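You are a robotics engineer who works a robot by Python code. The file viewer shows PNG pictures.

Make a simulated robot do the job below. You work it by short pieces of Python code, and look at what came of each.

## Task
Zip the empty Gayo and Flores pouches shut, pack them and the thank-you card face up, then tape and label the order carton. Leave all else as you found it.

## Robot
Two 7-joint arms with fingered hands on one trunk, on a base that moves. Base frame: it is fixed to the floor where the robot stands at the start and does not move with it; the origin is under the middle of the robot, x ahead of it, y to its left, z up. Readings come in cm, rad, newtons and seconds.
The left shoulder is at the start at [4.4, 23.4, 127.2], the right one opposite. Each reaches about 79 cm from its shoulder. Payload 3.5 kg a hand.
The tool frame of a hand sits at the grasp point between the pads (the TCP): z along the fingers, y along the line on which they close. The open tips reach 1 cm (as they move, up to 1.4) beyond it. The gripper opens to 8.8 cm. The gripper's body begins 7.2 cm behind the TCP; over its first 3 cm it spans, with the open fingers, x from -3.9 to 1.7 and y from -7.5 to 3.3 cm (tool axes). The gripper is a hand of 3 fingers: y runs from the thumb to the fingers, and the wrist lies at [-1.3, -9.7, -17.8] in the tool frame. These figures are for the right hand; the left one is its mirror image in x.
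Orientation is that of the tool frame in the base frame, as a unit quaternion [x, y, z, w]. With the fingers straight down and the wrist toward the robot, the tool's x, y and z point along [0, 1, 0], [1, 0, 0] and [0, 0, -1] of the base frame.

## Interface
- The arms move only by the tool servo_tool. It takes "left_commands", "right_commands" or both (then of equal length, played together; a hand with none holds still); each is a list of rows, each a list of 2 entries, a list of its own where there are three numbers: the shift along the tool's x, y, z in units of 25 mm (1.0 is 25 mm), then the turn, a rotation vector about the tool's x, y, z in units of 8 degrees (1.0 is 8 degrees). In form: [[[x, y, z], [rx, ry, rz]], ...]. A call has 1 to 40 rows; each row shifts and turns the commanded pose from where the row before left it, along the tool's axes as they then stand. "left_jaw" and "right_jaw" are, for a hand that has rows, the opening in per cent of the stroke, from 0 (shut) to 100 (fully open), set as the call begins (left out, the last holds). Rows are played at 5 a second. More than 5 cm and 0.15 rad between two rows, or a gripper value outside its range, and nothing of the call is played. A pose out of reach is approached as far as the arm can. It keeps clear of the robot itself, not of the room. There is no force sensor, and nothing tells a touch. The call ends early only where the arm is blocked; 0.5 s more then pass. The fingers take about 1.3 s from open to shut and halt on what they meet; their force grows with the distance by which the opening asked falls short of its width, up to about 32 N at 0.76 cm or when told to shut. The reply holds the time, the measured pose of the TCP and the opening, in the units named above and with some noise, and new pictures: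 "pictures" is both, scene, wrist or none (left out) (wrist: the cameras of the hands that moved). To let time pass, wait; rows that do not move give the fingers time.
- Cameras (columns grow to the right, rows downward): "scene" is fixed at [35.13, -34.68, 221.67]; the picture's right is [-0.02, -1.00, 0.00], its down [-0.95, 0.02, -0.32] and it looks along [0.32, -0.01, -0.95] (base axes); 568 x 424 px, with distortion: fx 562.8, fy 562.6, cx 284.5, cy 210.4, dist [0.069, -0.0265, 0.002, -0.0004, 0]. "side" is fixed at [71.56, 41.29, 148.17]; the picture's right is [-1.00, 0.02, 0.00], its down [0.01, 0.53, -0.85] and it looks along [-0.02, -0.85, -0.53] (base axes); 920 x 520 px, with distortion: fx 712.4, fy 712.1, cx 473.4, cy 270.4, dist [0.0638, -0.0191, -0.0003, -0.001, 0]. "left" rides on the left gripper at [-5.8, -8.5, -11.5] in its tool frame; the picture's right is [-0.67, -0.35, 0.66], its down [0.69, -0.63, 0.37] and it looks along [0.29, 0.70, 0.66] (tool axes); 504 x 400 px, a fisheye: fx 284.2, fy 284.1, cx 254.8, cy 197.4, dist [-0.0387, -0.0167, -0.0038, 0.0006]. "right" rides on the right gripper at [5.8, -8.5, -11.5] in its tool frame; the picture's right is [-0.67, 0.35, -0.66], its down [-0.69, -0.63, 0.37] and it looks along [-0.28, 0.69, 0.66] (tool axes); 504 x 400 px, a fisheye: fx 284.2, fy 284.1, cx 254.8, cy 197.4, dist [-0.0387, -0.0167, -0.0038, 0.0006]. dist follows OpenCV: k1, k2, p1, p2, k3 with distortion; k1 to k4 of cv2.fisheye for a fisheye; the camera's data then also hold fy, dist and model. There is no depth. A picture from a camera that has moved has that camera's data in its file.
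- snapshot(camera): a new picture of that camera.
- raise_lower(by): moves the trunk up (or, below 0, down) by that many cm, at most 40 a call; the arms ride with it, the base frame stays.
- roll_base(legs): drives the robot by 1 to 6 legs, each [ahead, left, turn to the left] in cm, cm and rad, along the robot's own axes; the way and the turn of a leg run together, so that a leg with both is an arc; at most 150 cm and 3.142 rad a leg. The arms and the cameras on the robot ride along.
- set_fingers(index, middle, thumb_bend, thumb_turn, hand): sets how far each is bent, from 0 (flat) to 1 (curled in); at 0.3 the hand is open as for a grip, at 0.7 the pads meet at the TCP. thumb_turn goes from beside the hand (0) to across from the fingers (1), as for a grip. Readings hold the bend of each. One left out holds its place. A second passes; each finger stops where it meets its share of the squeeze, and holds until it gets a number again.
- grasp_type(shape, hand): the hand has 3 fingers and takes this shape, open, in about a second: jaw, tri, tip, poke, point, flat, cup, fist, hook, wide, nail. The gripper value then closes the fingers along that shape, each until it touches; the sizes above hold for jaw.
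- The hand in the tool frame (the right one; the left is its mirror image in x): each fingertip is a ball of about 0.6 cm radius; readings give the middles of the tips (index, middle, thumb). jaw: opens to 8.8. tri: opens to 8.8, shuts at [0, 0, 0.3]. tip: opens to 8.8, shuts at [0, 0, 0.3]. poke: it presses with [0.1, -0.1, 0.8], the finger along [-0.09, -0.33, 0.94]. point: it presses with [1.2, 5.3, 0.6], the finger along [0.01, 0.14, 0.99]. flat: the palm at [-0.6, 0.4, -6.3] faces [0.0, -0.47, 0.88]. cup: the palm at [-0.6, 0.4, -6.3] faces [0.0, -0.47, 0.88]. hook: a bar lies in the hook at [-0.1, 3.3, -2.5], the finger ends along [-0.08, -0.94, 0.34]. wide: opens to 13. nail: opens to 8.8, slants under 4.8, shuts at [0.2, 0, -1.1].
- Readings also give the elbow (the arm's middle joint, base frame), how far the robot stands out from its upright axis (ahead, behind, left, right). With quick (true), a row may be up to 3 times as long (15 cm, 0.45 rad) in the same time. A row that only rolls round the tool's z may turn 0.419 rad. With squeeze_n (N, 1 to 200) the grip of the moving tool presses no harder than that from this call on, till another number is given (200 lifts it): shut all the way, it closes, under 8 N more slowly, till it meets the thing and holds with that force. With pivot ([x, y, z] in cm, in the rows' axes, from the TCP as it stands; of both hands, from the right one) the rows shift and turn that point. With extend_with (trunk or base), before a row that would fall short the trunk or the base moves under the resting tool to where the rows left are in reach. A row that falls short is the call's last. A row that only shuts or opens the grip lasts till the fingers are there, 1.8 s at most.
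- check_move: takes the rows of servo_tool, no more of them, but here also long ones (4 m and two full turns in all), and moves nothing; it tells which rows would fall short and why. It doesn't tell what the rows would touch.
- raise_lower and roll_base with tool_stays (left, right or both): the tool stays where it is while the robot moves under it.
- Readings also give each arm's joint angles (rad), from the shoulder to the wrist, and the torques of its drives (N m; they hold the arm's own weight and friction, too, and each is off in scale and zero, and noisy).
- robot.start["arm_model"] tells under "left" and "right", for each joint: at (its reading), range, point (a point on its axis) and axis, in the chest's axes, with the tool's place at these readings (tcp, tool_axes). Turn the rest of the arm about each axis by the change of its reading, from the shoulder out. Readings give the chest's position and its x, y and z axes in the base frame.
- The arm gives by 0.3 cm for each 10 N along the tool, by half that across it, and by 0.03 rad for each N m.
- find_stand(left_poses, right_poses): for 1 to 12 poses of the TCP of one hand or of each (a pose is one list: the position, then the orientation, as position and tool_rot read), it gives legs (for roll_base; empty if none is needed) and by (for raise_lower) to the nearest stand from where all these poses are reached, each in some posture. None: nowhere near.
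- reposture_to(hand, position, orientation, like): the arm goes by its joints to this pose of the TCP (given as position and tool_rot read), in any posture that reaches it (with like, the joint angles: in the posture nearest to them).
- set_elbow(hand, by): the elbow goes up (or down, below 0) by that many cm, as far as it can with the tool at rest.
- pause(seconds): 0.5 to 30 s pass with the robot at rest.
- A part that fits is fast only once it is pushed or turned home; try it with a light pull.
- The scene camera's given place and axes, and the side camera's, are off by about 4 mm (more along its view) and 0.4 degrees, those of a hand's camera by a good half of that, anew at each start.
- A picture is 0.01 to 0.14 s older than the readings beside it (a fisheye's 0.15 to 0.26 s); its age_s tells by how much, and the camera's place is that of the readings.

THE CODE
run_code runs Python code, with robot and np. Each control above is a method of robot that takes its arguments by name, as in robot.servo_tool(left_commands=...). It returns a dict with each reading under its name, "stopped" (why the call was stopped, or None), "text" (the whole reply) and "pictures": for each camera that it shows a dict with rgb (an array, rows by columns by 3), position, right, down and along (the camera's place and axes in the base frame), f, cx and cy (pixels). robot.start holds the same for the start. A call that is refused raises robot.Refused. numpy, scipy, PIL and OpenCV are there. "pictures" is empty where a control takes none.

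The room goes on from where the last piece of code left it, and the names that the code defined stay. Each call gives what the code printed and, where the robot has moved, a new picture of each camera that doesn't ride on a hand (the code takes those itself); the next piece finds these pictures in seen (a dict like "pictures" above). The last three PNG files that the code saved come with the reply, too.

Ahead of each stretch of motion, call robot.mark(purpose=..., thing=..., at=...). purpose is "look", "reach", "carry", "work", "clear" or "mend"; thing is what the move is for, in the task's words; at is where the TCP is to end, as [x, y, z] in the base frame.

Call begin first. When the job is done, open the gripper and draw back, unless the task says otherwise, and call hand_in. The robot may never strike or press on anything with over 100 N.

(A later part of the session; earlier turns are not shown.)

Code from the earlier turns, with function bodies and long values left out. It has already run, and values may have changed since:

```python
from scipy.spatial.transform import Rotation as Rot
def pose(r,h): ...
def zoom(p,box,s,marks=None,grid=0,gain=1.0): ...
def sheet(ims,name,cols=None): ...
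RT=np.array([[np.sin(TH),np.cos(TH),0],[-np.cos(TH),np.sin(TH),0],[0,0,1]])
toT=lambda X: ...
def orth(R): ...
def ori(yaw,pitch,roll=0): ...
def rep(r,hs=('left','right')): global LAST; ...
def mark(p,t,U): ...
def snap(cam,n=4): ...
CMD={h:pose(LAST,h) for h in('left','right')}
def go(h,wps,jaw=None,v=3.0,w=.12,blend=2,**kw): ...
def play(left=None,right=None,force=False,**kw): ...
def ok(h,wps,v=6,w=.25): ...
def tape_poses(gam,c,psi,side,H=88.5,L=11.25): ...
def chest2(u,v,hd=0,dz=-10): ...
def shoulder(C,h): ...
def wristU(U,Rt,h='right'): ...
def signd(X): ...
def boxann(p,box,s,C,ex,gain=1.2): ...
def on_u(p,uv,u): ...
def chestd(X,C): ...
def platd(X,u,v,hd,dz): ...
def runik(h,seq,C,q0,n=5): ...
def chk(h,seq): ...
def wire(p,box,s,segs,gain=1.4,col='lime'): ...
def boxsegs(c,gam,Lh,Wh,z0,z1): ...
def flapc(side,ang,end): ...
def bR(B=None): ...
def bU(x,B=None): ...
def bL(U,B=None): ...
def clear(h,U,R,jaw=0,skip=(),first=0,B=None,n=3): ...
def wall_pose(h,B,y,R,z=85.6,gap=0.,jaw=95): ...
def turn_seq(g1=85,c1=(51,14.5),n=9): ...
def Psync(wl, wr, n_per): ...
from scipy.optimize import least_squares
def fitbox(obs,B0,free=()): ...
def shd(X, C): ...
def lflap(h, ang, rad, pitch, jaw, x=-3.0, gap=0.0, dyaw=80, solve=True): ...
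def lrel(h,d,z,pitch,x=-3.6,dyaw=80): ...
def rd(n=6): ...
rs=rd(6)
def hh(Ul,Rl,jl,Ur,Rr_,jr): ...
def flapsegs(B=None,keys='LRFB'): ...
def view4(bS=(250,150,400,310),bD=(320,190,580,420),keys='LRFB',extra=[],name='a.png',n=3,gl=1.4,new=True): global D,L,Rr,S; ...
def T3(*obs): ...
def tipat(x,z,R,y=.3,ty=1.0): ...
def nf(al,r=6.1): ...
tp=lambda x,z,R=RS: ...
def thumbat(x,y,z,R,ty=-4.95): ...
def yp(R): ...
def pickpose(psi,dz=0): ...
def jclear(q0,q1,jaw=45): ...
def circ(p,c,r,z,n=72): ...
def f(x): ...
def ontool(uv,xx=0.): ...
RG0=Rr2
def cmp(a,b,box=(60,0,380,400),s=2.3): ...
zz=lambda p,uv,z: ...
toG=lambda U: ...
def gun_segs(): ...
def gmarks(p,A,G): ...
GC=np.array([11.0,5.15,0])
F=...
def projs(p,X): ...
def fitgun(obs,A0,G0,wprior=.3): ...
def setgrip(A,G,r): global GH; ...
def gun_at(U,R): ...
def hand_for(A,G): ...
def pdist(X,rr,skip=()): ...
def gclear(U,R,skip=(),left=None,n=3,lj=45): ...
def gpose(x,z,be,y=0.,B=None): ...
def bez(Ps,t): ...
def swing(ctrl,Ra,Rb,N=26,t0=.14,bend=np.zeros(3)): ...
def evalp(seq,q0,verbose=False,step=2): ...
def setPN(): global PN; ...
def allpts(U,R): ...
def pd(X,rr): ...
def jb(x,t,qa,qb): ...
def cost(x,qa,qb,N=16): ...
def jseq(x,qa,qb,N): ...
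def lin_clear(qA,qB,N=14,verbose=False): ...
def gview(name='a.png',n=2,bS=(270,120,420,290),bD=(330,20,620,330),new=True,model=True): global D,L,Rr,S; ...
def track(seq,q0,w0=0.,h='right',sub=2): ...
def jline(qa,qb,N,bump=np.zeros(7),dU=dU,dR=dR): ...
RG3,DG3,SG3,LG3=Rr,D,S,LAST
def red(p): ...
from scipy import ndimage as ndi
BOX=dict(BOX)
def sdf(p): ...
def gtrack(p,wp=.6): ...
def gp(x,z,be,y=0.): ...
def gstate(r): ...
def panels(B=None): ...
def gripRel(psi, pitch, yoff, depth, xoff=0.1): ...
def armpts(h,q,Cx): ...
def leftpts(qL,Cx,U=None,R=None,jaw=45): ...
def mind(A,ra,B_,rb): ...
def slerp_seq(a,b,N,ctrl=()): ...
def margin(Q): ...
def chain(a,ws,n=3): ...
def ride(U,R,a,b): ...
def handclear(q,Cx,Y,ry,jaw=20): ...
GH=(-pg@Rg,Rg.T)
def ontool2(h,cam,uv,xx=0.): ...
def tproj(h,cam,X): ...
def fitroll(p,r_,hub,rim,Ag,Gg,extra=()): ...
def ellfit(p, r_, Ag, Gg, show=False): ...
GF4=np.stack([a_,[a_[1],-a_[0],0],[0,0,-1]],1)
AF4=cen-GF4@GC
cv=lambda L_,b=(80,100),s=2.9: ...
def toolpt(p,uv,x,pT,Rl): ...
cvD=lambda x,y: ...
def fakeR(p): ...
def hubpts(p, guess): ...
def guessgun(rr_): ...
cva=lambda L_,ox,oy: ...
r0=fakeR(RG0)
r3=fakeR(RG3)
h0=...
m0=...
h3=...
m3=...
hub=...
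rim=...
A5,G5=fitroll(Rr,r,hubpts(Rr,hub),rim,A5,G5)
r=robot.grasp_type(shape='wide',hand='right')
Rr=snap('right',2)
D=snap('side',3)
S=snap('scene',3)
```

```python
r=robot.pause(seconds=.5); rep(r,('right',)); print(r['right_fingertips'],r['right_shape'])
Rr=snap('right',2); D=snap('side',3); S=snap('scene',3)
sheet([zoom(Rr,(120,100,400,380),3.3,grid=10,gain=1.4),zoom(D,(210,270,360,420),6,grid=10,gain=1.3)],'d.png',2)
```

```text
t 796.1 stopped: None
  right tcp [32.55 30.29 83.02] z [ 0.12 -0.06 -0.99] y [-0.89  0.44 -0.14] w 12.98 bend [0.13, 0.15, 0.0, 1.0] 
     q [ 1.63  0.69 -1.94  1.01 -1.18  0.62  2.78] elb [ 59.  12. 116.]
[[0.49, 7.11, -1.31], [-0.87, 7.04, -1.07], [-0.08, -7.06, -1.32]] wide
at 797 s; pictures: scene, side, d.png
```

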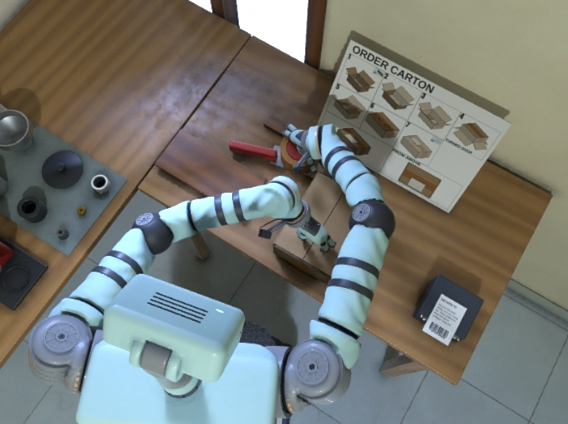

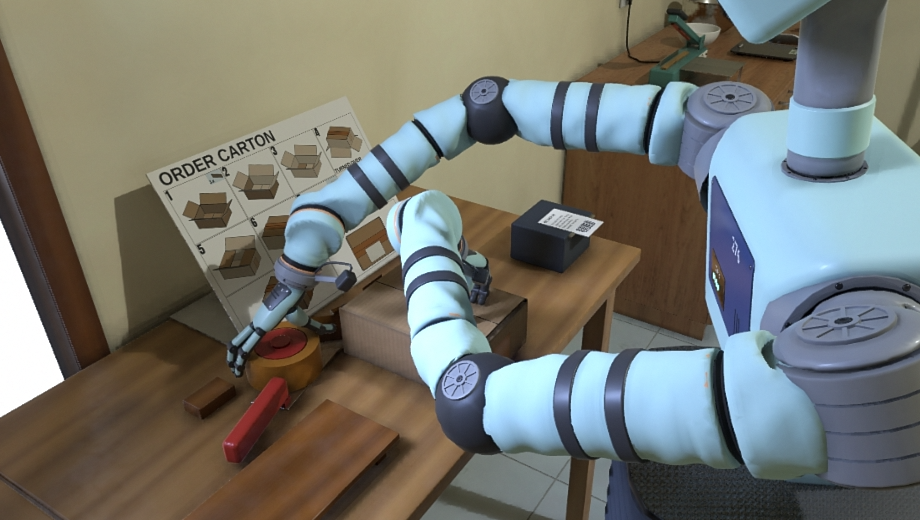

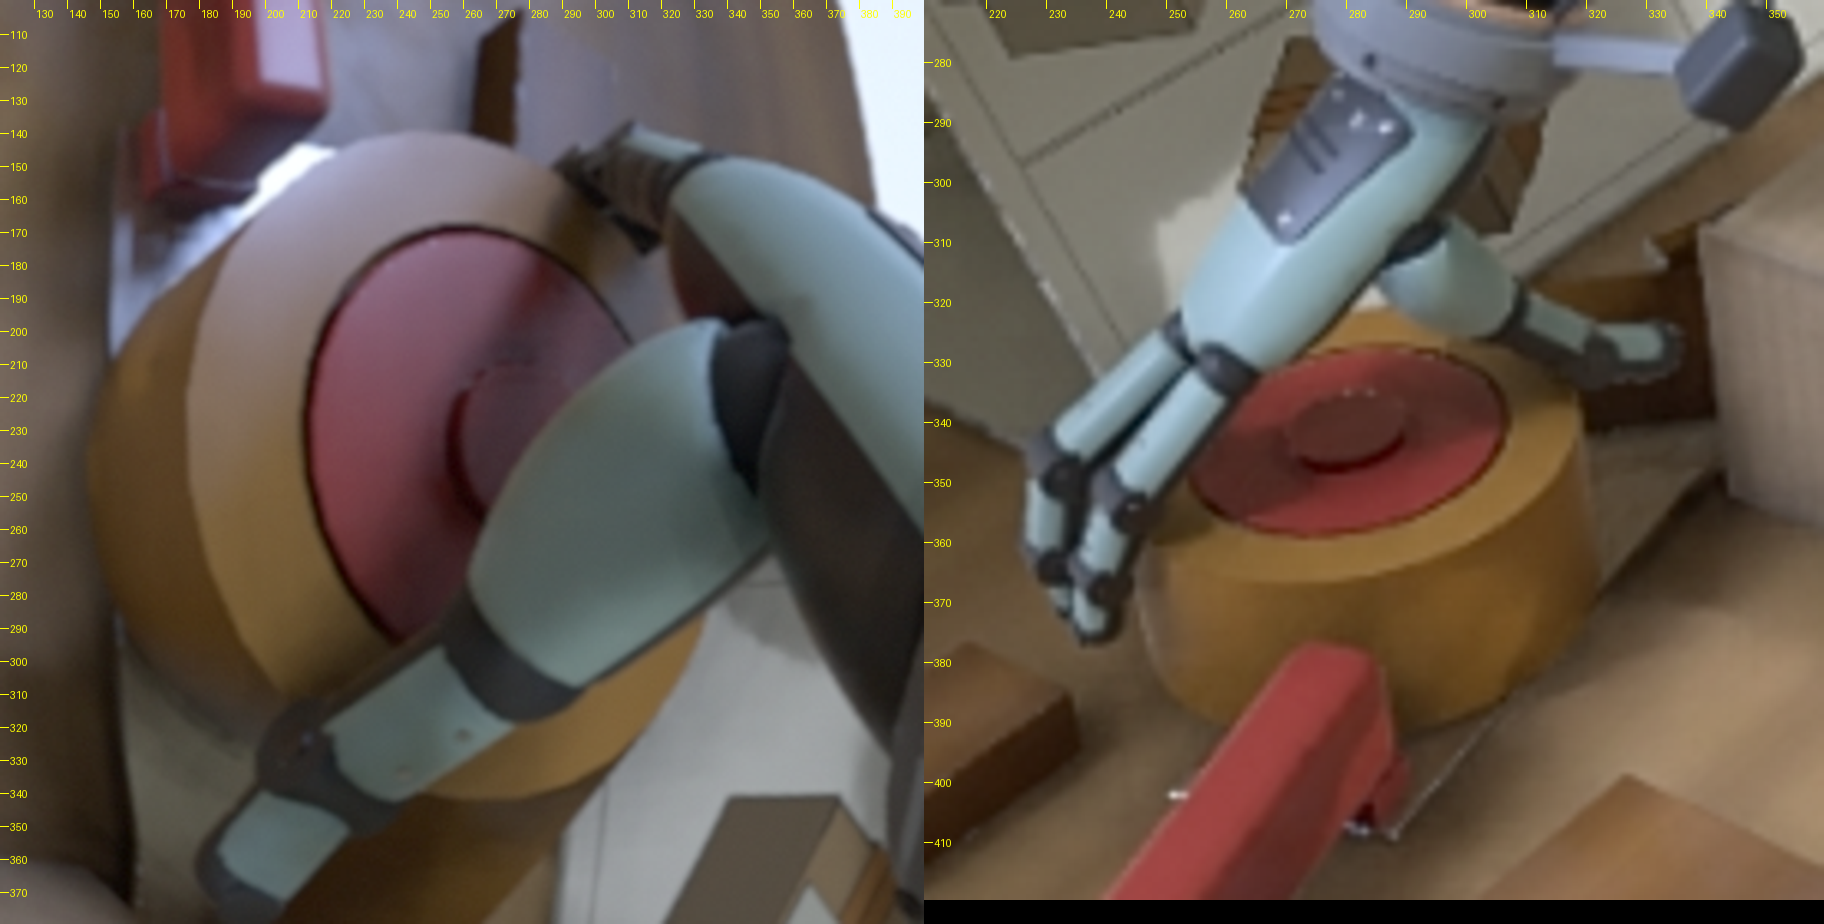

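```python
cv3=lambda L_:cv(L_,(120,100),3.3)
hub=hubpts(Rr,cv3([(307,430),(315,340),(350,272),(405,234),(465,225),(530,244),(590,290),(630,342),(318,510),(350,585),(400,642)]))
rim=cv3([(187,400),(195,305),(235,220),(300,160),(360,137),(420,131),(490,140),(550,167),(200,530),(235,630),(280,695),(480,798),(560,785),(640,738),(700,630)])
cD=lambda x,y:(210+(x-924+.5)/6-.5,270+(y+.5)/6-.5)
ex=[(D,cD(1395,835),'pc1',2),(D,cD(1170,795),'pc2',2),(D,(231.3,444.6),'hend',2),(Rr,(155.8,140),'pc1',1)]
ex+=[(D,u,'hub',1.5) for u in hubpts(D,[cD(1190,470),cD(1240,520),cD(1320,535),cD(1420,515),cD(1490,465),cD(1507,410),cD(1470,360),cD(1390,343),cD(1320,352)])]
A6,G6=fitroll(Rr,r,hub,rim,AF4,GF4,ex); print(A6,A6+G6@(GC+[0,0,-2.35]),G6)
print('roller local',bL(A6))
for psi in (52,55):
    U,Rg=gripRel(psi,95,-.05,1.9,0.05); Un=A6+G6@U; Rn=RT@G6@Rg
    print(psi,Un,yp(Rn),'face centre in tool',(A6+G6@(GC+[0,0,-2.35])-Un)@(RT.T@Rn),ok('right',[(Un,Rn)]))
# clearance between plate edge and carton corner
cc_=bU([BOX['L'],BOX['W'],82.]); print('carton corner in gun frame',(cc_-A6)@G6, F['edge'][::10].round(1))
```

```text
face centre [-0.24  0.19 -2.27] axis [-0.03  0.1   0.99] rim at thumb [-0.25 -5.08 -1.73] at fingers [-0.22  5.46 -2.82] rms 2.84
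[44.06 27.71 83.38] [32.21 30.73 85.24] [[-0.98 -0.18  0.04]
 [-0.18  0.98  0.01]
 [-0.04 -0.   -1.  ]]
roller local [12.26  4.23 83.38]
52 [32.22 30.72 83.34] (np.float64(62.7), np.float64(97.0)) face centre in tool [-0.05 -0.22 -1.89] (True, [1], 'every row is in reach')
55 [32.22 30.72 83.34] (np.float64(65.7), np.float64(97.1)) face centre in tool [-0.05 -0.22 -1.89] (True, [1], 'every row is in reach')
carton corner in gun frame [ 3.95 -0.41  1.21] [[18.1  0.4  2.6]
 [16.8  0.3  2.6]
 [15.5  0.3  2.6]
 [14.2  0.2  2.6]
 [12.9  0.2  2.6]
 [11.5  0.1  2.6]
 [10.2  0.1  2.6]
 [ 8.9  0.   2.6]
 [ 7.6 -0.   2.6]
 [ 6.3 -0.1  2.6]
 [ 5.  -0.1  2.6]
 [ 3.7 -0.2  2.6]
 [ 2.5 -0.2  2.6]
 [ 1.3 -0.2  2.6]]
at 800 s; pictures: scene, side
```

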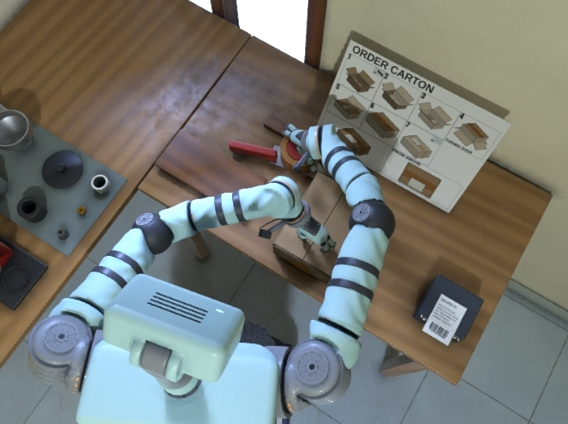

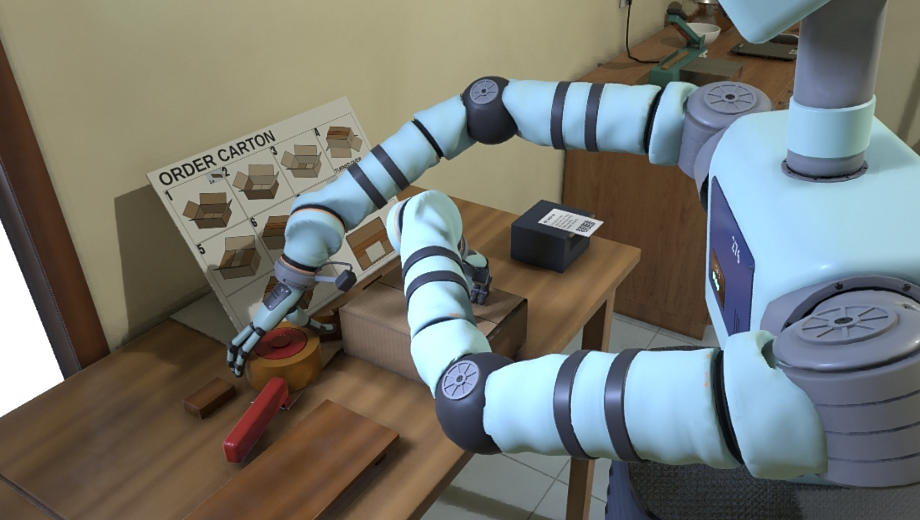

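```python
A7,G7=fitroll(Rr,r,hub,rim,AF4,GF4); fc7=A7+G7@(GC+[0,0,-2.35]); print(fc7,G7[:,2])
Rn=ori(63,96); Rt=RT.T@Rn
Un=fc7-Rt@np.array([0.0,-0.2,-1.85]); print(Un,'now',toT(pose(r,'right')[0]),'cmd',toT(CMD['right'][0]),yp(pose(r,'right')[1]))
print(ok('right',[(Un,Rn)]))
```

```text
face centre [-0.24  0.19 -2.19] axis [0.01 0.11 0.99] rim at thumb [-0.23 -5.07 -1.59] at fingers [-0.25  5.46 -2.8 ] rms 1.62
[32.22 30.73 85.17] [ 0.02 -0.02 -1.  ]
[32.21 30.73 83.31] now [32.55 30.29 83.02] cmd [32.78 30.33 83.04] (np.float64(63.3), np.float64(98.0))
(True, [1], 'every row is in reach')
at 802 s; pictures: scene, side
```

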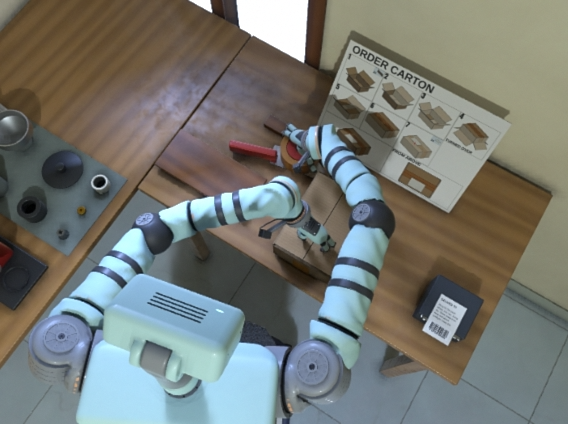

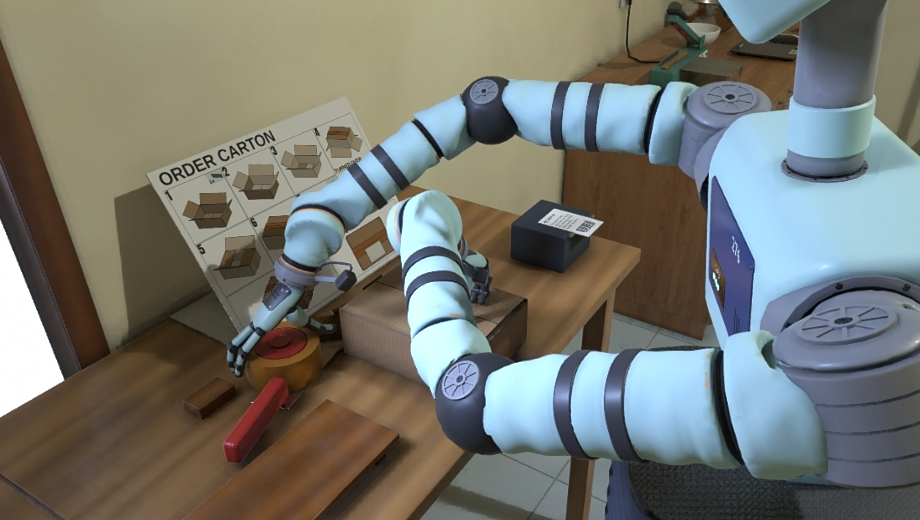

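```python
Uc=Un+[.14,.03,0]
mark('mend','tape gun',Uc)
r=go('right',[(Uc,Rn)],v=.3,squeeze_n=200); print(r['right_fingertips'])
r=play(right=[CMD['right']],rj=0,squeeze_n=200); print(r['right_fingertips'])
r=robot.pause(seconds=.5); rep(r,('right',)); print(r['right_fingertips'])
Rr=snap('right',2); D=snap('side',2)
sheet([zoom(Rr,(130,120,380,380),3.5,grid=10,gain=1.4),zoom(D,(210,270,360,420),6,grid=10,gain=1.3)],'a.png',2)
```

```text
t 803.6 stopped: None
  right tcp [32.31 30.92 83.33] z [ 0.09 -0.05 -0.99] y [-0.89  0.45 -0.1 ] w 12.97 bend [0.13, 0.15, 0.0, 1.0] 
     q [ 1.62  0.7  -1.92  1.01 -1.18  0.59  2.78] elb [ 60.  12. 116.]
   off right [-0.05  0.16  0.02] [-0.09  0.14  0.03]
[[0.49, 7.11, -1.31], [-0.87, 7.04, -1.07], [-0.08, -7.06, -1.32]]
t 804.7 stopped: None
  right tcp [32.29 30.89 83.33] z [ 0.09 -0.05 -0.99] y [-0.89  0.45 -0.1 ] w 11.84 bend [0.2, 0.25, 0.0, 1.0] 
     q [ 1.62  0.7  -1.92  1.02 -1.18  0.59  2.78] elb [ 60.  12. 116.]
   off right [-0.07  0.13  0.02] [-0.09  0.14 -0.07]
[[0.52, 6.28, -0.64], [-0.92, 5.8, -0.14], [0.05, -6.99, -1.19]]
t 805.3 stopped: None
  right tcp [32.32 30.9  83.59] z [ 0.1  -0.05 -0.99] y [-0.88  0.45 -0.11] w 10.98 bend [0.28, 0.26, 0.0, 1.0] 
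     q [ 1.63  0.7  -1.92  1.01 -1.18  0.6   2.78] elb [ 59.  12. 116.]
[[0.46, 5.58, -0.26], [-0.94, 5.63, 0.03], [0.0, -6.3, -0.62]]
at 806 s; pictures: scene, side, a.png
```

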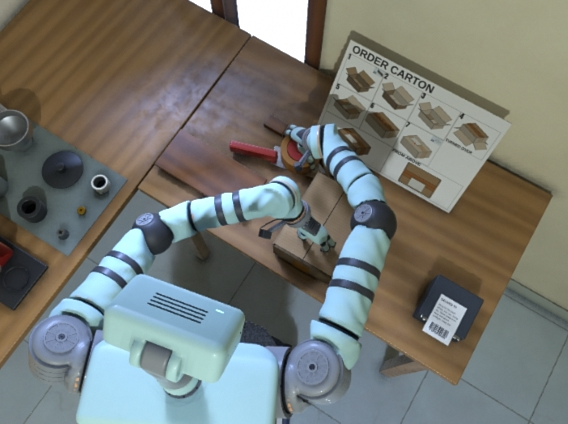

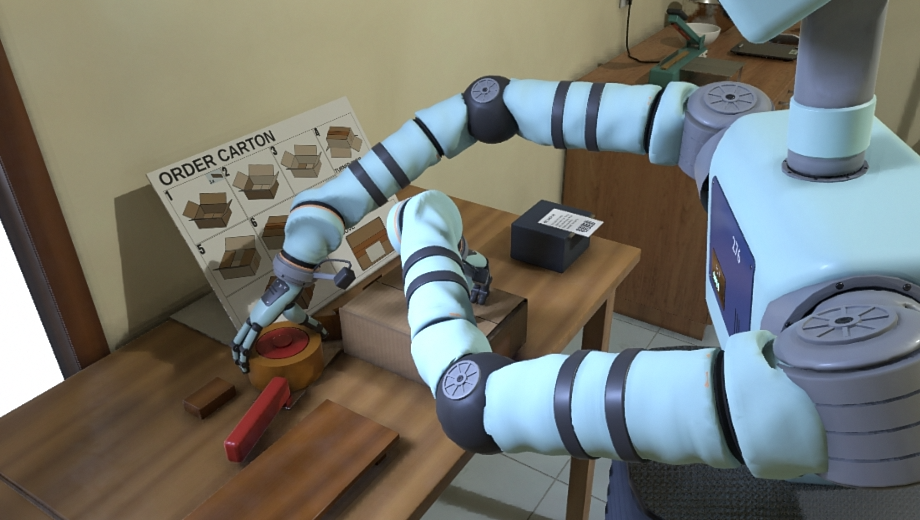

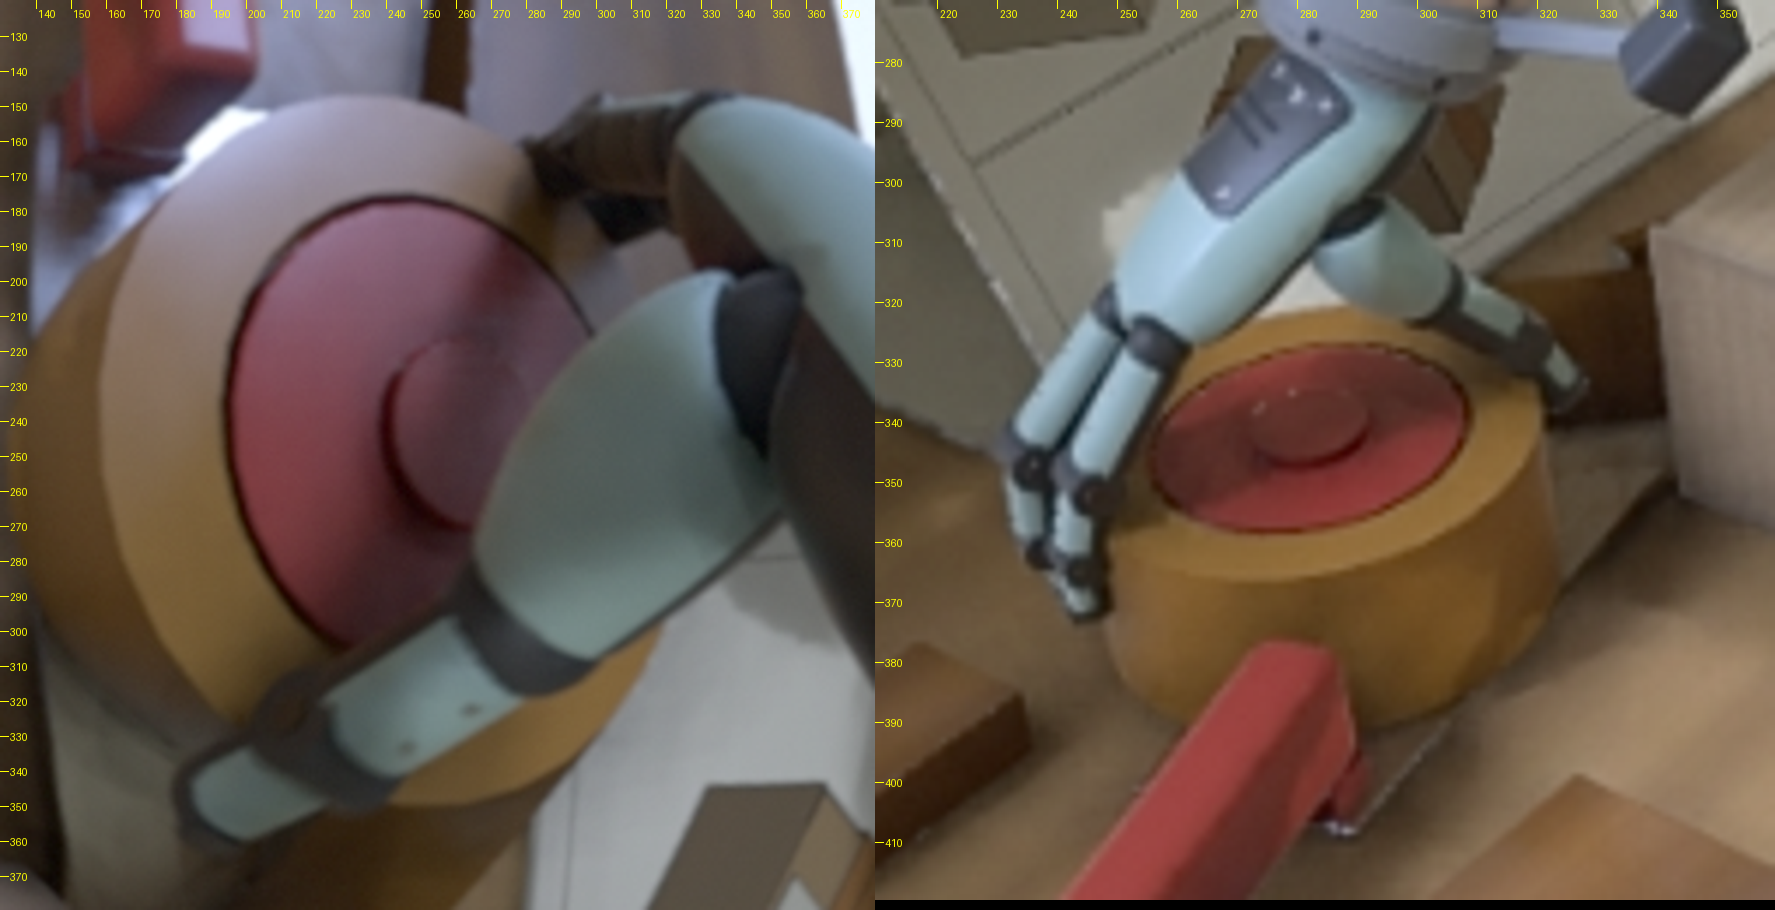

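```python
r=robot.pause(seconds=.5); rep(r,('right',)); print(r['right_fingertips'], (pose(r,'right')[0]-CMD['right'][0])@RT)
Rr=snap('right',1)
cv4=lambda L_:cv(L_,(130,120),3.5)
hub=hubpts(Rr,cv4([(226,410),(236,330),(272,255),(330,208),(400,195),(470,214),(540,265),(590,330),(238,490),(280,575),(345,642)]))
rim=cv4([(100,400),(108,290),(150,200),(220,130),(290,102),(360,96),(430,108),(500,140),(110,520),(160,640),(225,718),(440,805),(520,790),(600,730),(660,630)])
A8,G8=fitroll(Rr,r,hub,rim,AF4,GF4)
zoom(Rr,(130,120,380,380),3.5,grid=10,gain=1.4,marks=hub+rim).save('b.png')
```

```text
t 808.6 stopped: None
  right tcp [32.29 30.81 83.64] z [ 0.09 -0.05 -0.99] y [-0.89  0.45 -0.1 ] w 10.49 bend [0.29, 0.27, 0.0, 1.0] 
     q [ 1.63  0.7  -1.92  1.01 -1.18  0.6   2.77] elb [ 60.  12. 116.]
[[0.5, 5.45, -0.33], [-0.9, 5.56, 0.06], [0.01, -6.14, -0.42]] [-0.06  0.05  0.33]
face centre [ 0.16 -0.36 -1.58] axis [0.01 0.06 1.  ] rim at thumb [ 0.16 -5.65 -1.27] at fingers [ 0.16  4.93 -1.89] rms 1.78
at 809 s; pictures: scene, side, b.png
```

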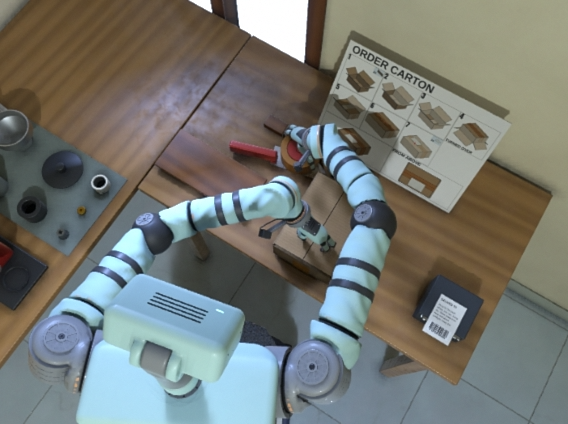

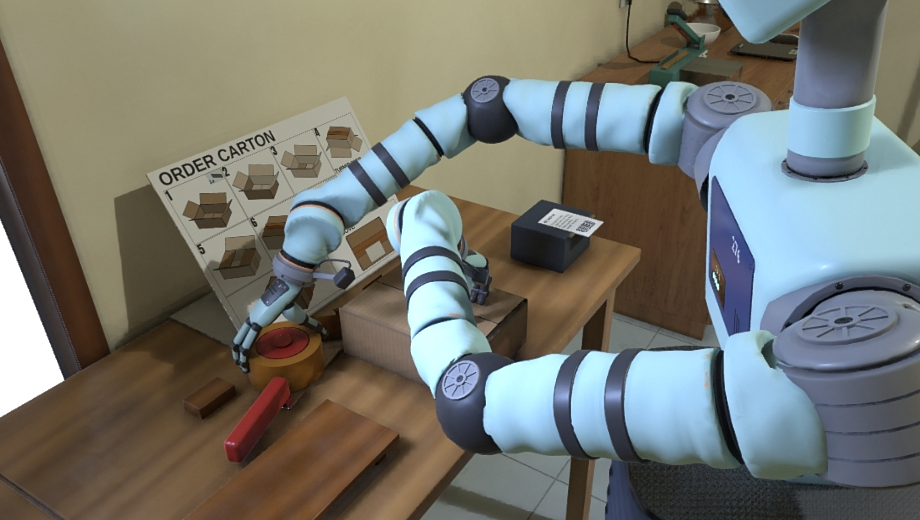

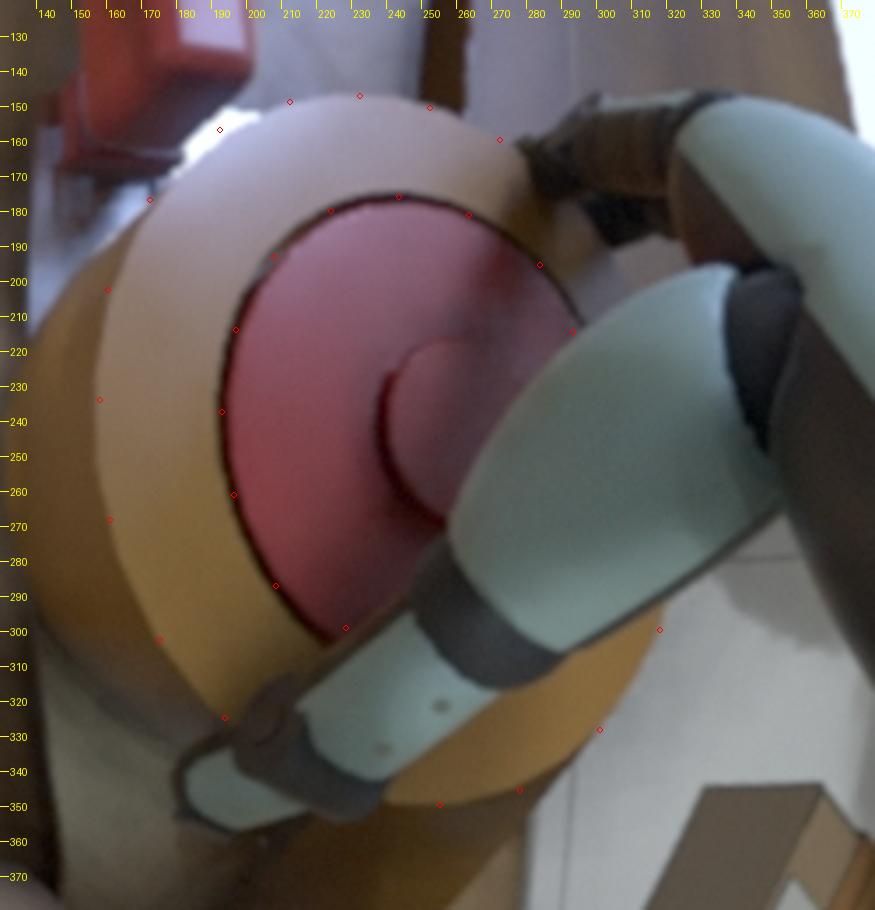

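```python
U0=toT(CMD['right'][0]); R0=CMD['right'][1]
mark('carry','tape gun',U0+[0,1.0,3.3])
r=go('right',[(U0+[0,.2,.8],R0),(U0+[0,1.0,3.3],R0)],v=.6); print(r['right_fingertips'])
Rr=snap('right',1); D=snap('side',2); S=snap('scene',2)
sheet([zoom(Rr,(130,120,380,380),3.5,grid=10,gain=1.4),zoom(D,(200,250,400,460),4.3,grid=10,gain=1.3),zoom(Rr,(0,0,504,400),1.8,gain=1.4),zoom(S,(220,110,360,200),6,grid=10,gain=1.3)],'c.png',2)
```

```text
t 810.8 stopped: None
  right tcp [32.28 31.78 86.54] z [ 0.09 -0.05 -0.99] y [-0.89  0.45 -0.1 ] w 10.39 bend [0.29, 0.27, 0.0, 0.98] 
     q [ 1.67  0.73 -1.91  1.02 -1.17  0.66  2.75] elb [ 60.  12. 118.]
   off right [-0.08  0.02 -0.07] [ 0.03  0.03 -0.06]
[[0.58, 5.38, -0.23], [-1.01, 5.45, 0.11], [0.14, -6.19, -0.38]]
at 811 s; pictures: scene, side, c.png
```

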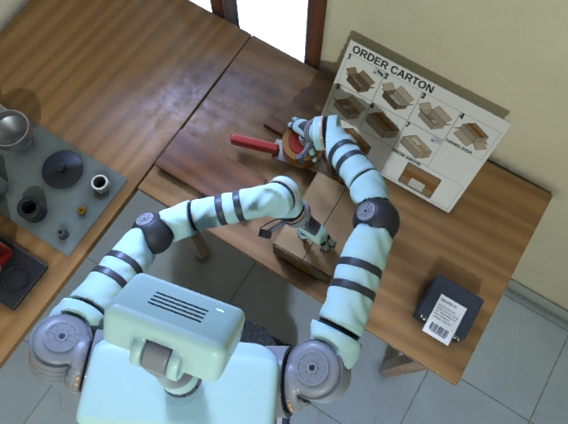

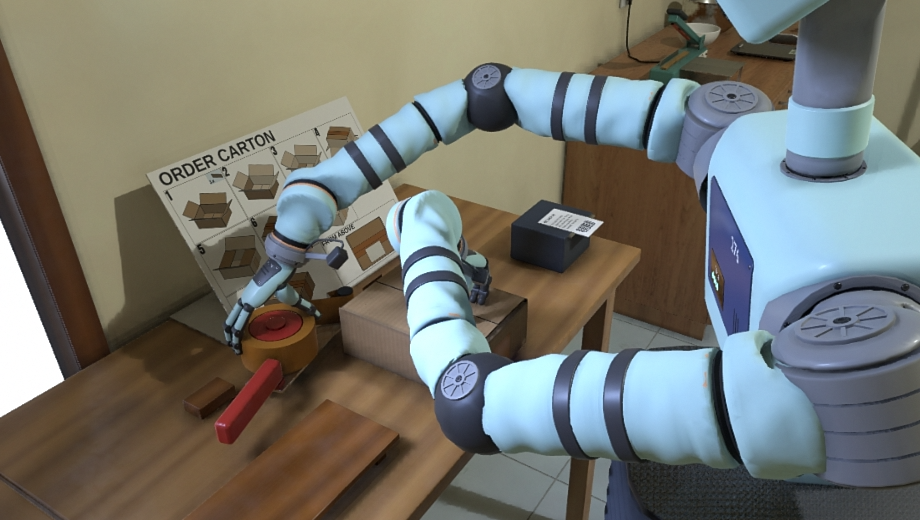

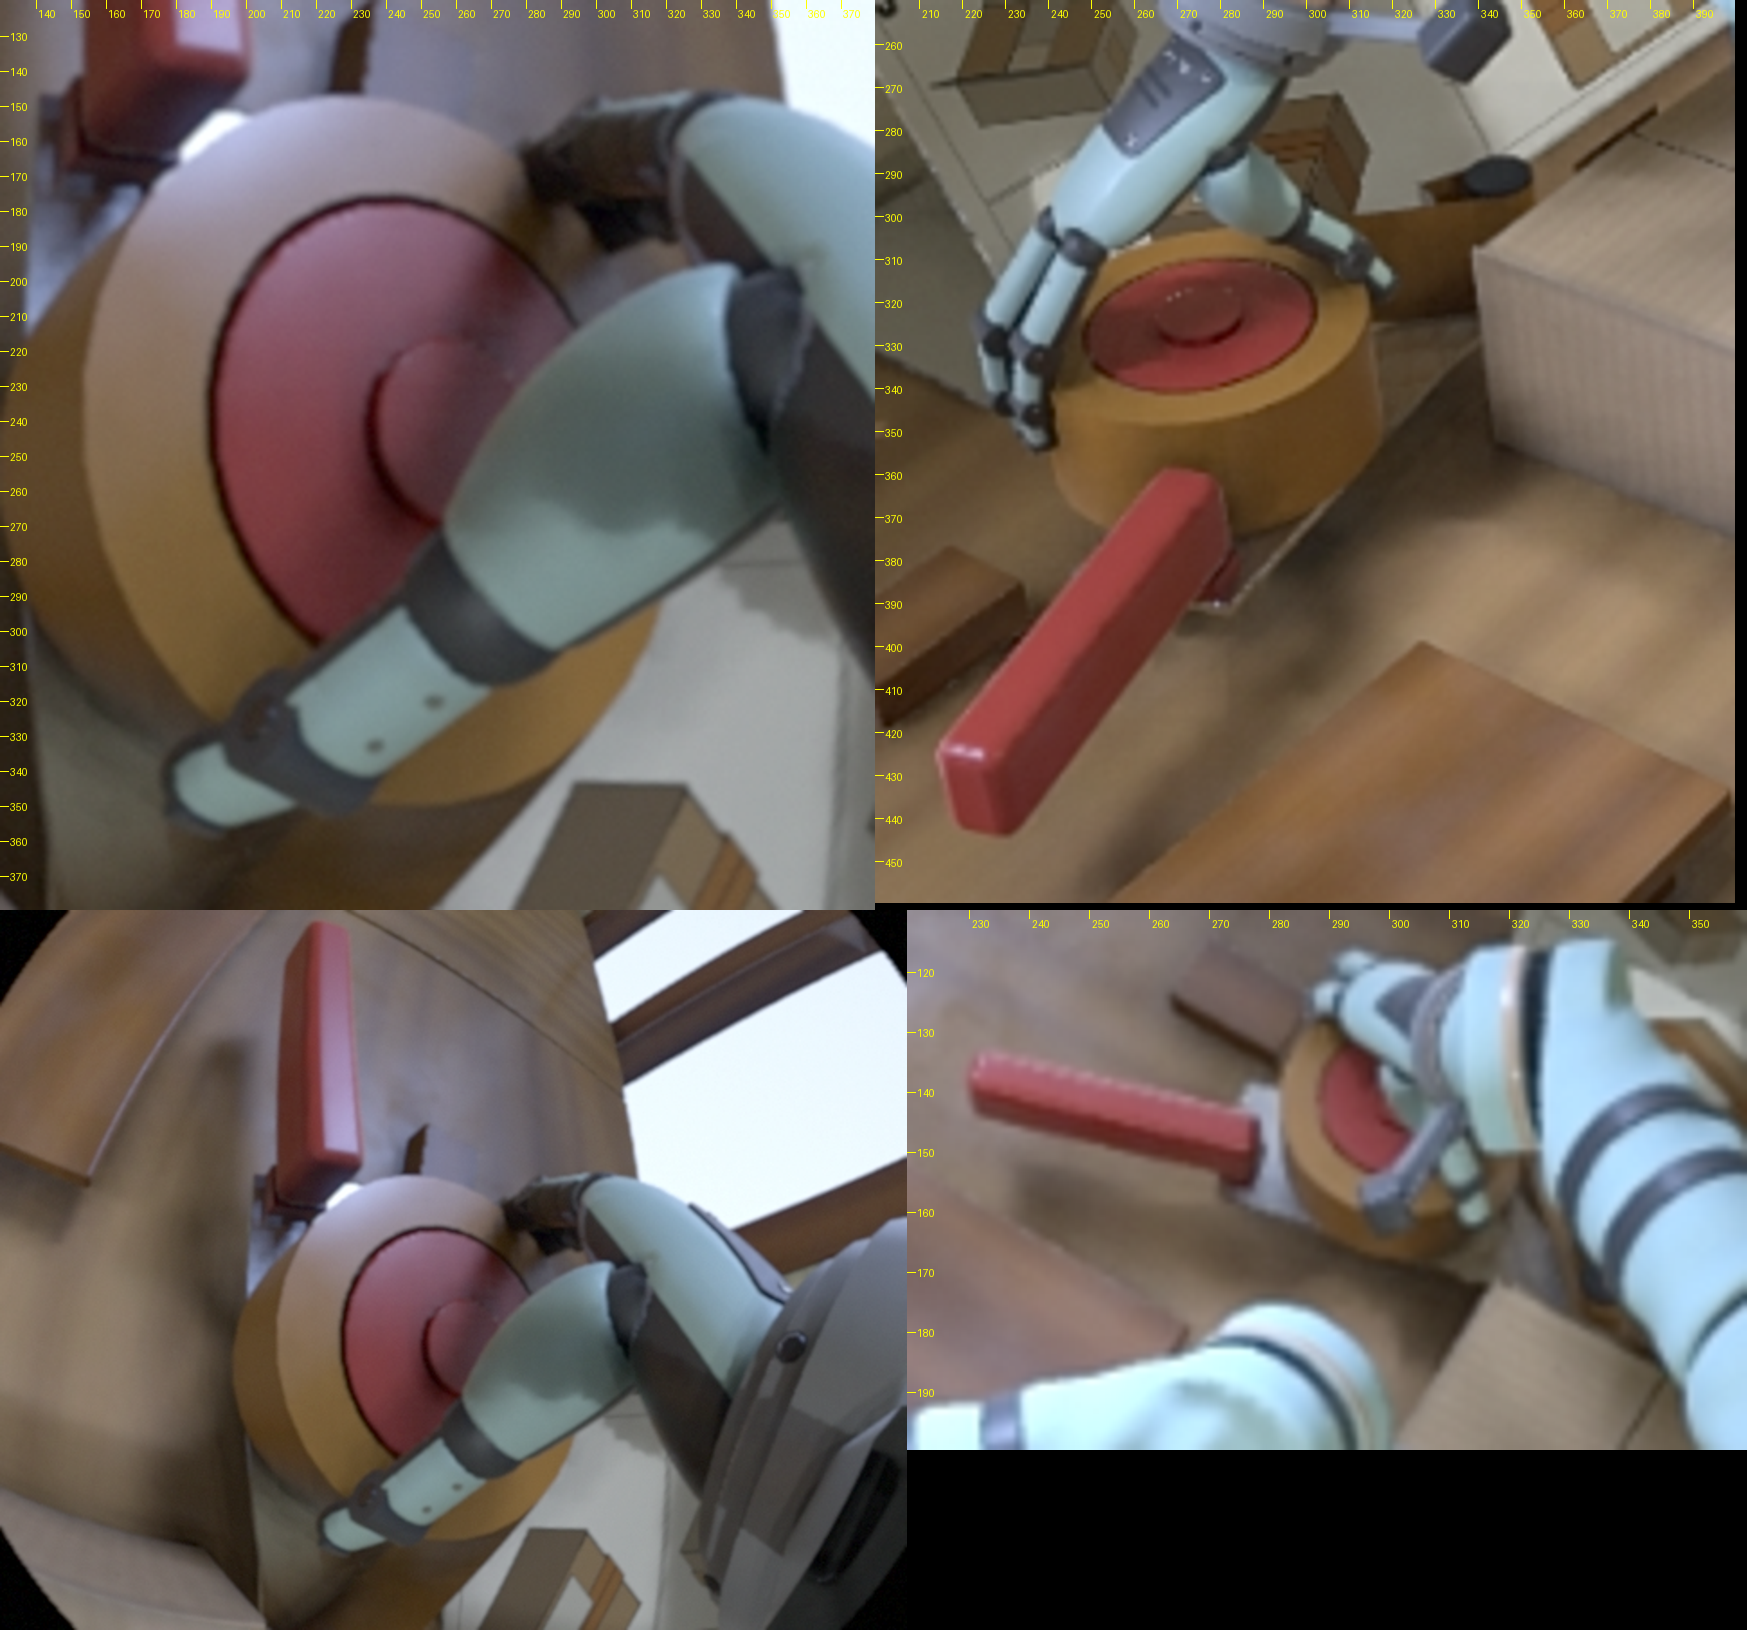

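```python
RN0,DN0,SN0,rN0=Rr,D,S,r
hub=hubpts(Rr,cv4([(212,410),(222,335),(258,260),(316,212),(385,196),(455,214),(525,262),(575,326),(224,495),(264,578),(322,642)]))
rim=cv4([(83,420),(92,300),(135,210),(205,137),(275,104),(345,96),(420,110),(490,143),(95,530),(145,645),(205,718),(440,806),(520,785),(595,725),(655,630)])
cD=lambda x,y:(200+(x-875+.5)/4.3-.5,250+(y+.5)/4.3-.5); cS=lambda x,y:(220+(x-907+.5)/6-.5,110+(y-910+.5)/6-.5)
ex=[(D,cD(1497,177),'rt',3),(D,cD(1232,610),'pc1',2),(D,cD(968,750),'hend',2),(S,cS(1220,1192),'pc1',2),(S,cS(1248,1084),'pc2',2),(S,cS(975,1068),'hend',2),(Rr,(142,147.7),'pc1',.7)]
ex+=[(D,u,'hub',1.5) for u in hubpts(D,[cD(*x) for x in [(1085,335),(1120,378),(1180,392),(1260,372),(1312,320),(1290,275),(1225,259),(1150,275)]])]
Ag=AF4+[0,.8,3]
fitroll(Rr,r,hub,rim,Ag,GF4)
ob=[(Rr,u,'hub',.5) for u in hub]+[(Rr,u,'rim',.5) for u in rim]+ex
A9,G9,res,x=fitgun(ob,Ag,GF4,.15); print(A9,G9,res); setgrip(A9,G9,r); print(GH, 'face centre',GH[0]+GH[1]@(GC+[0,0,-2.35]))
gview('d.png',new=False,bS=(220,100,360,220),bD=(200,250,400,460))
```

```text
face centre [ 0.2  -0.44 -1.44] axis [0.   0.08 1.  ] rim at thumb [ 0.2  -5.73 -1.03] at fingers [ 0.2   4.84 -1.85] rms 1.32
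[44.11 28.56 85.91] [[-0.98 -0.19  0.03]
 [-0.19  0.98 -0.02]
 [-0.03 -0.02 -1.  ]] [-0.1  0.2  0.9  0.9  1.   0.1 -0.4 -0.1 -0.8 -0.7  0.1 -1.5 -1.9 -1.2 -0.8 -0.5 -0.4 -0.4 -0.7 -2.5 -2.8 -2.7 -1.6 -1.4 -0.7 -1.1  5.2 -0.5 -2.7  1.7  3.6 -2.9 -1.7  0.4  0.9  1.3  4.4  1.  -0.6
 -2.  -1.7  4.1  4.1  2.4  1.3 -1.8  4.9  4.6]
(array([ -2.51, -11.88,   1.87]), array([[ 0.61, -0.79,  0.  ],
       [ 0.79,  0.61,  0.07],
       [-0.05, -0.04,  1.  ]])) face centre [ 0.15 -0.21 -1.25]
at 811 s; pictures: d.png
```

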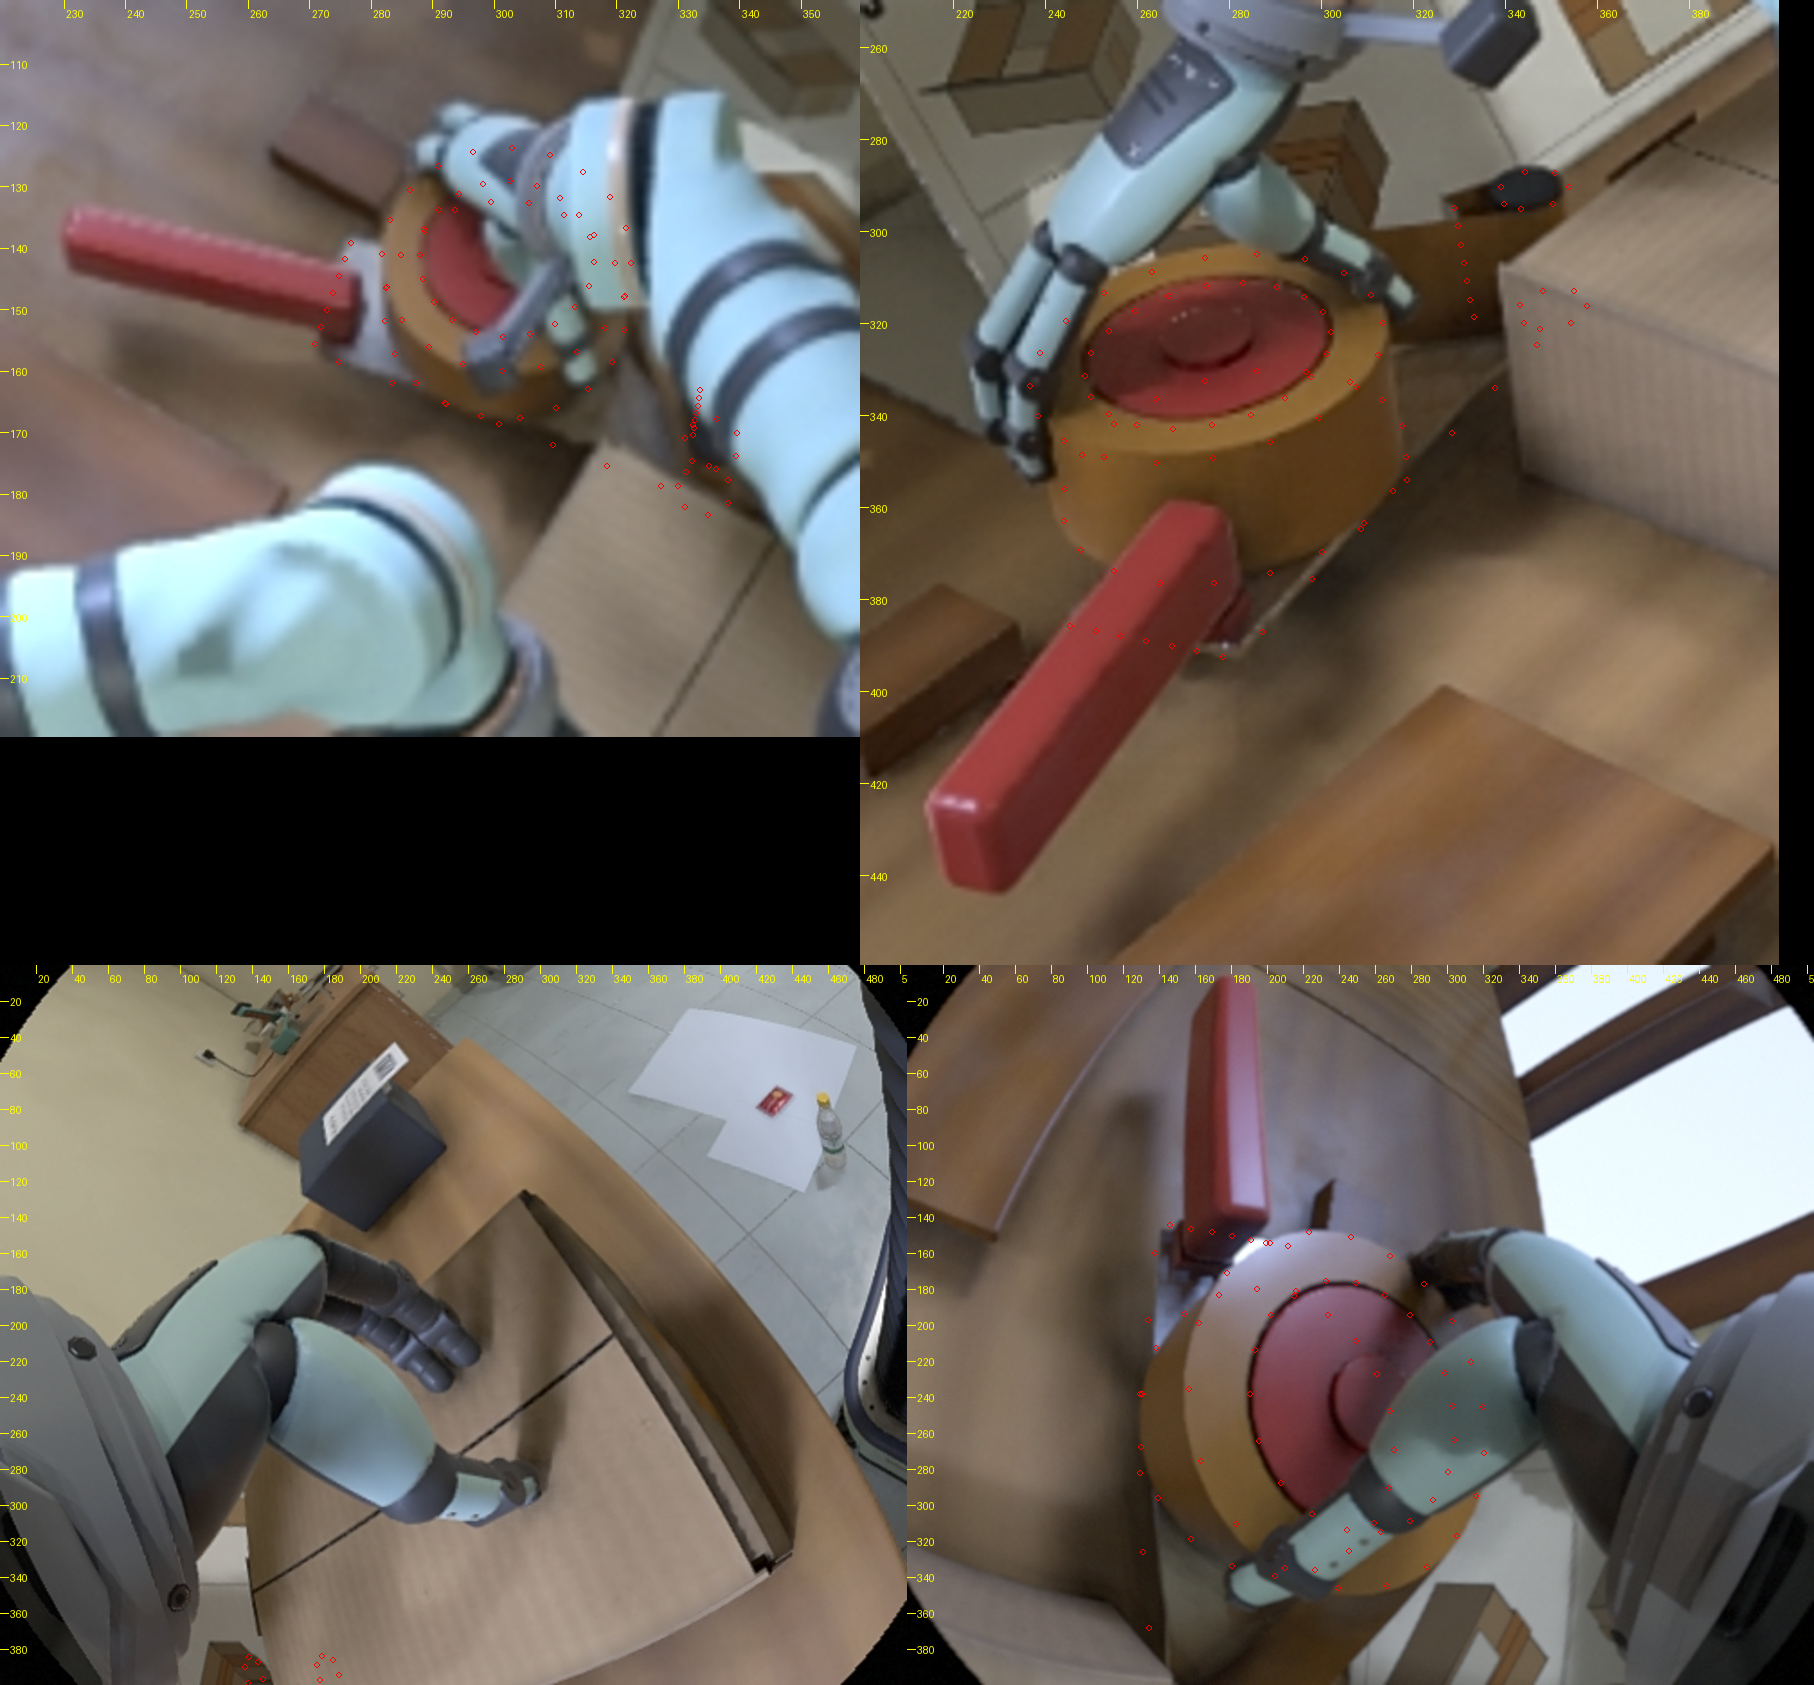

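```python
def ringpts(p,guess):
    g=ndi.gaussian_filter(p['rgb'].astype(float).sum(2),.8); c=np.array([243,240.]); out=[]
    for u in guess:
        d=np.array(u)-c; d/=np.linalg.norm(d); t=np.linspace(-6,6,121); X=np.array(u)+t[:,None]*d
        v=ndi.map_coordinates(g,X[:,::-1].T,order=3); out.append(X[v.argmin()])
    return np.array(out)
from scipy.interpolate import splprep,splev
tck,_=splprep(np.array(hub)[[10,9,8,0,1,2,3,4,5,6,7]].T,s=2); gs=np.array(splev(np.linspace(0,1,40),tck)).T
e0=ringpts(RN0,gs)
def shift(p,e0=e0):
    e=ringpts(p,e0); n=e0-[243,240.]; n/=np.linalg.norm(n,axis=1)[:,None]; d=((e-e0)*n).sum(1)
    s=least_squares(lambda x:n@x[:2]+x[2]-d,[0,0,0],loss='soft_l1',f_scale=.2).x; return s.round(2)
Ra=snap('right',1); r=robot.pause(seconds=1.5); Rb=snap('right',1)
print(r['time_s'],r['right_fingertips'],shift(Ra),shift(Rb))
```

```text
815.3 [[0.49, 5.16, -0.06], [-0.93, 5.27, 0.18], [0.14, -6.19, -0.38]] [-2.67  3.94  0.92] [-4.25  3.63  0.76]
at 815 s; pictures: scene, side
```

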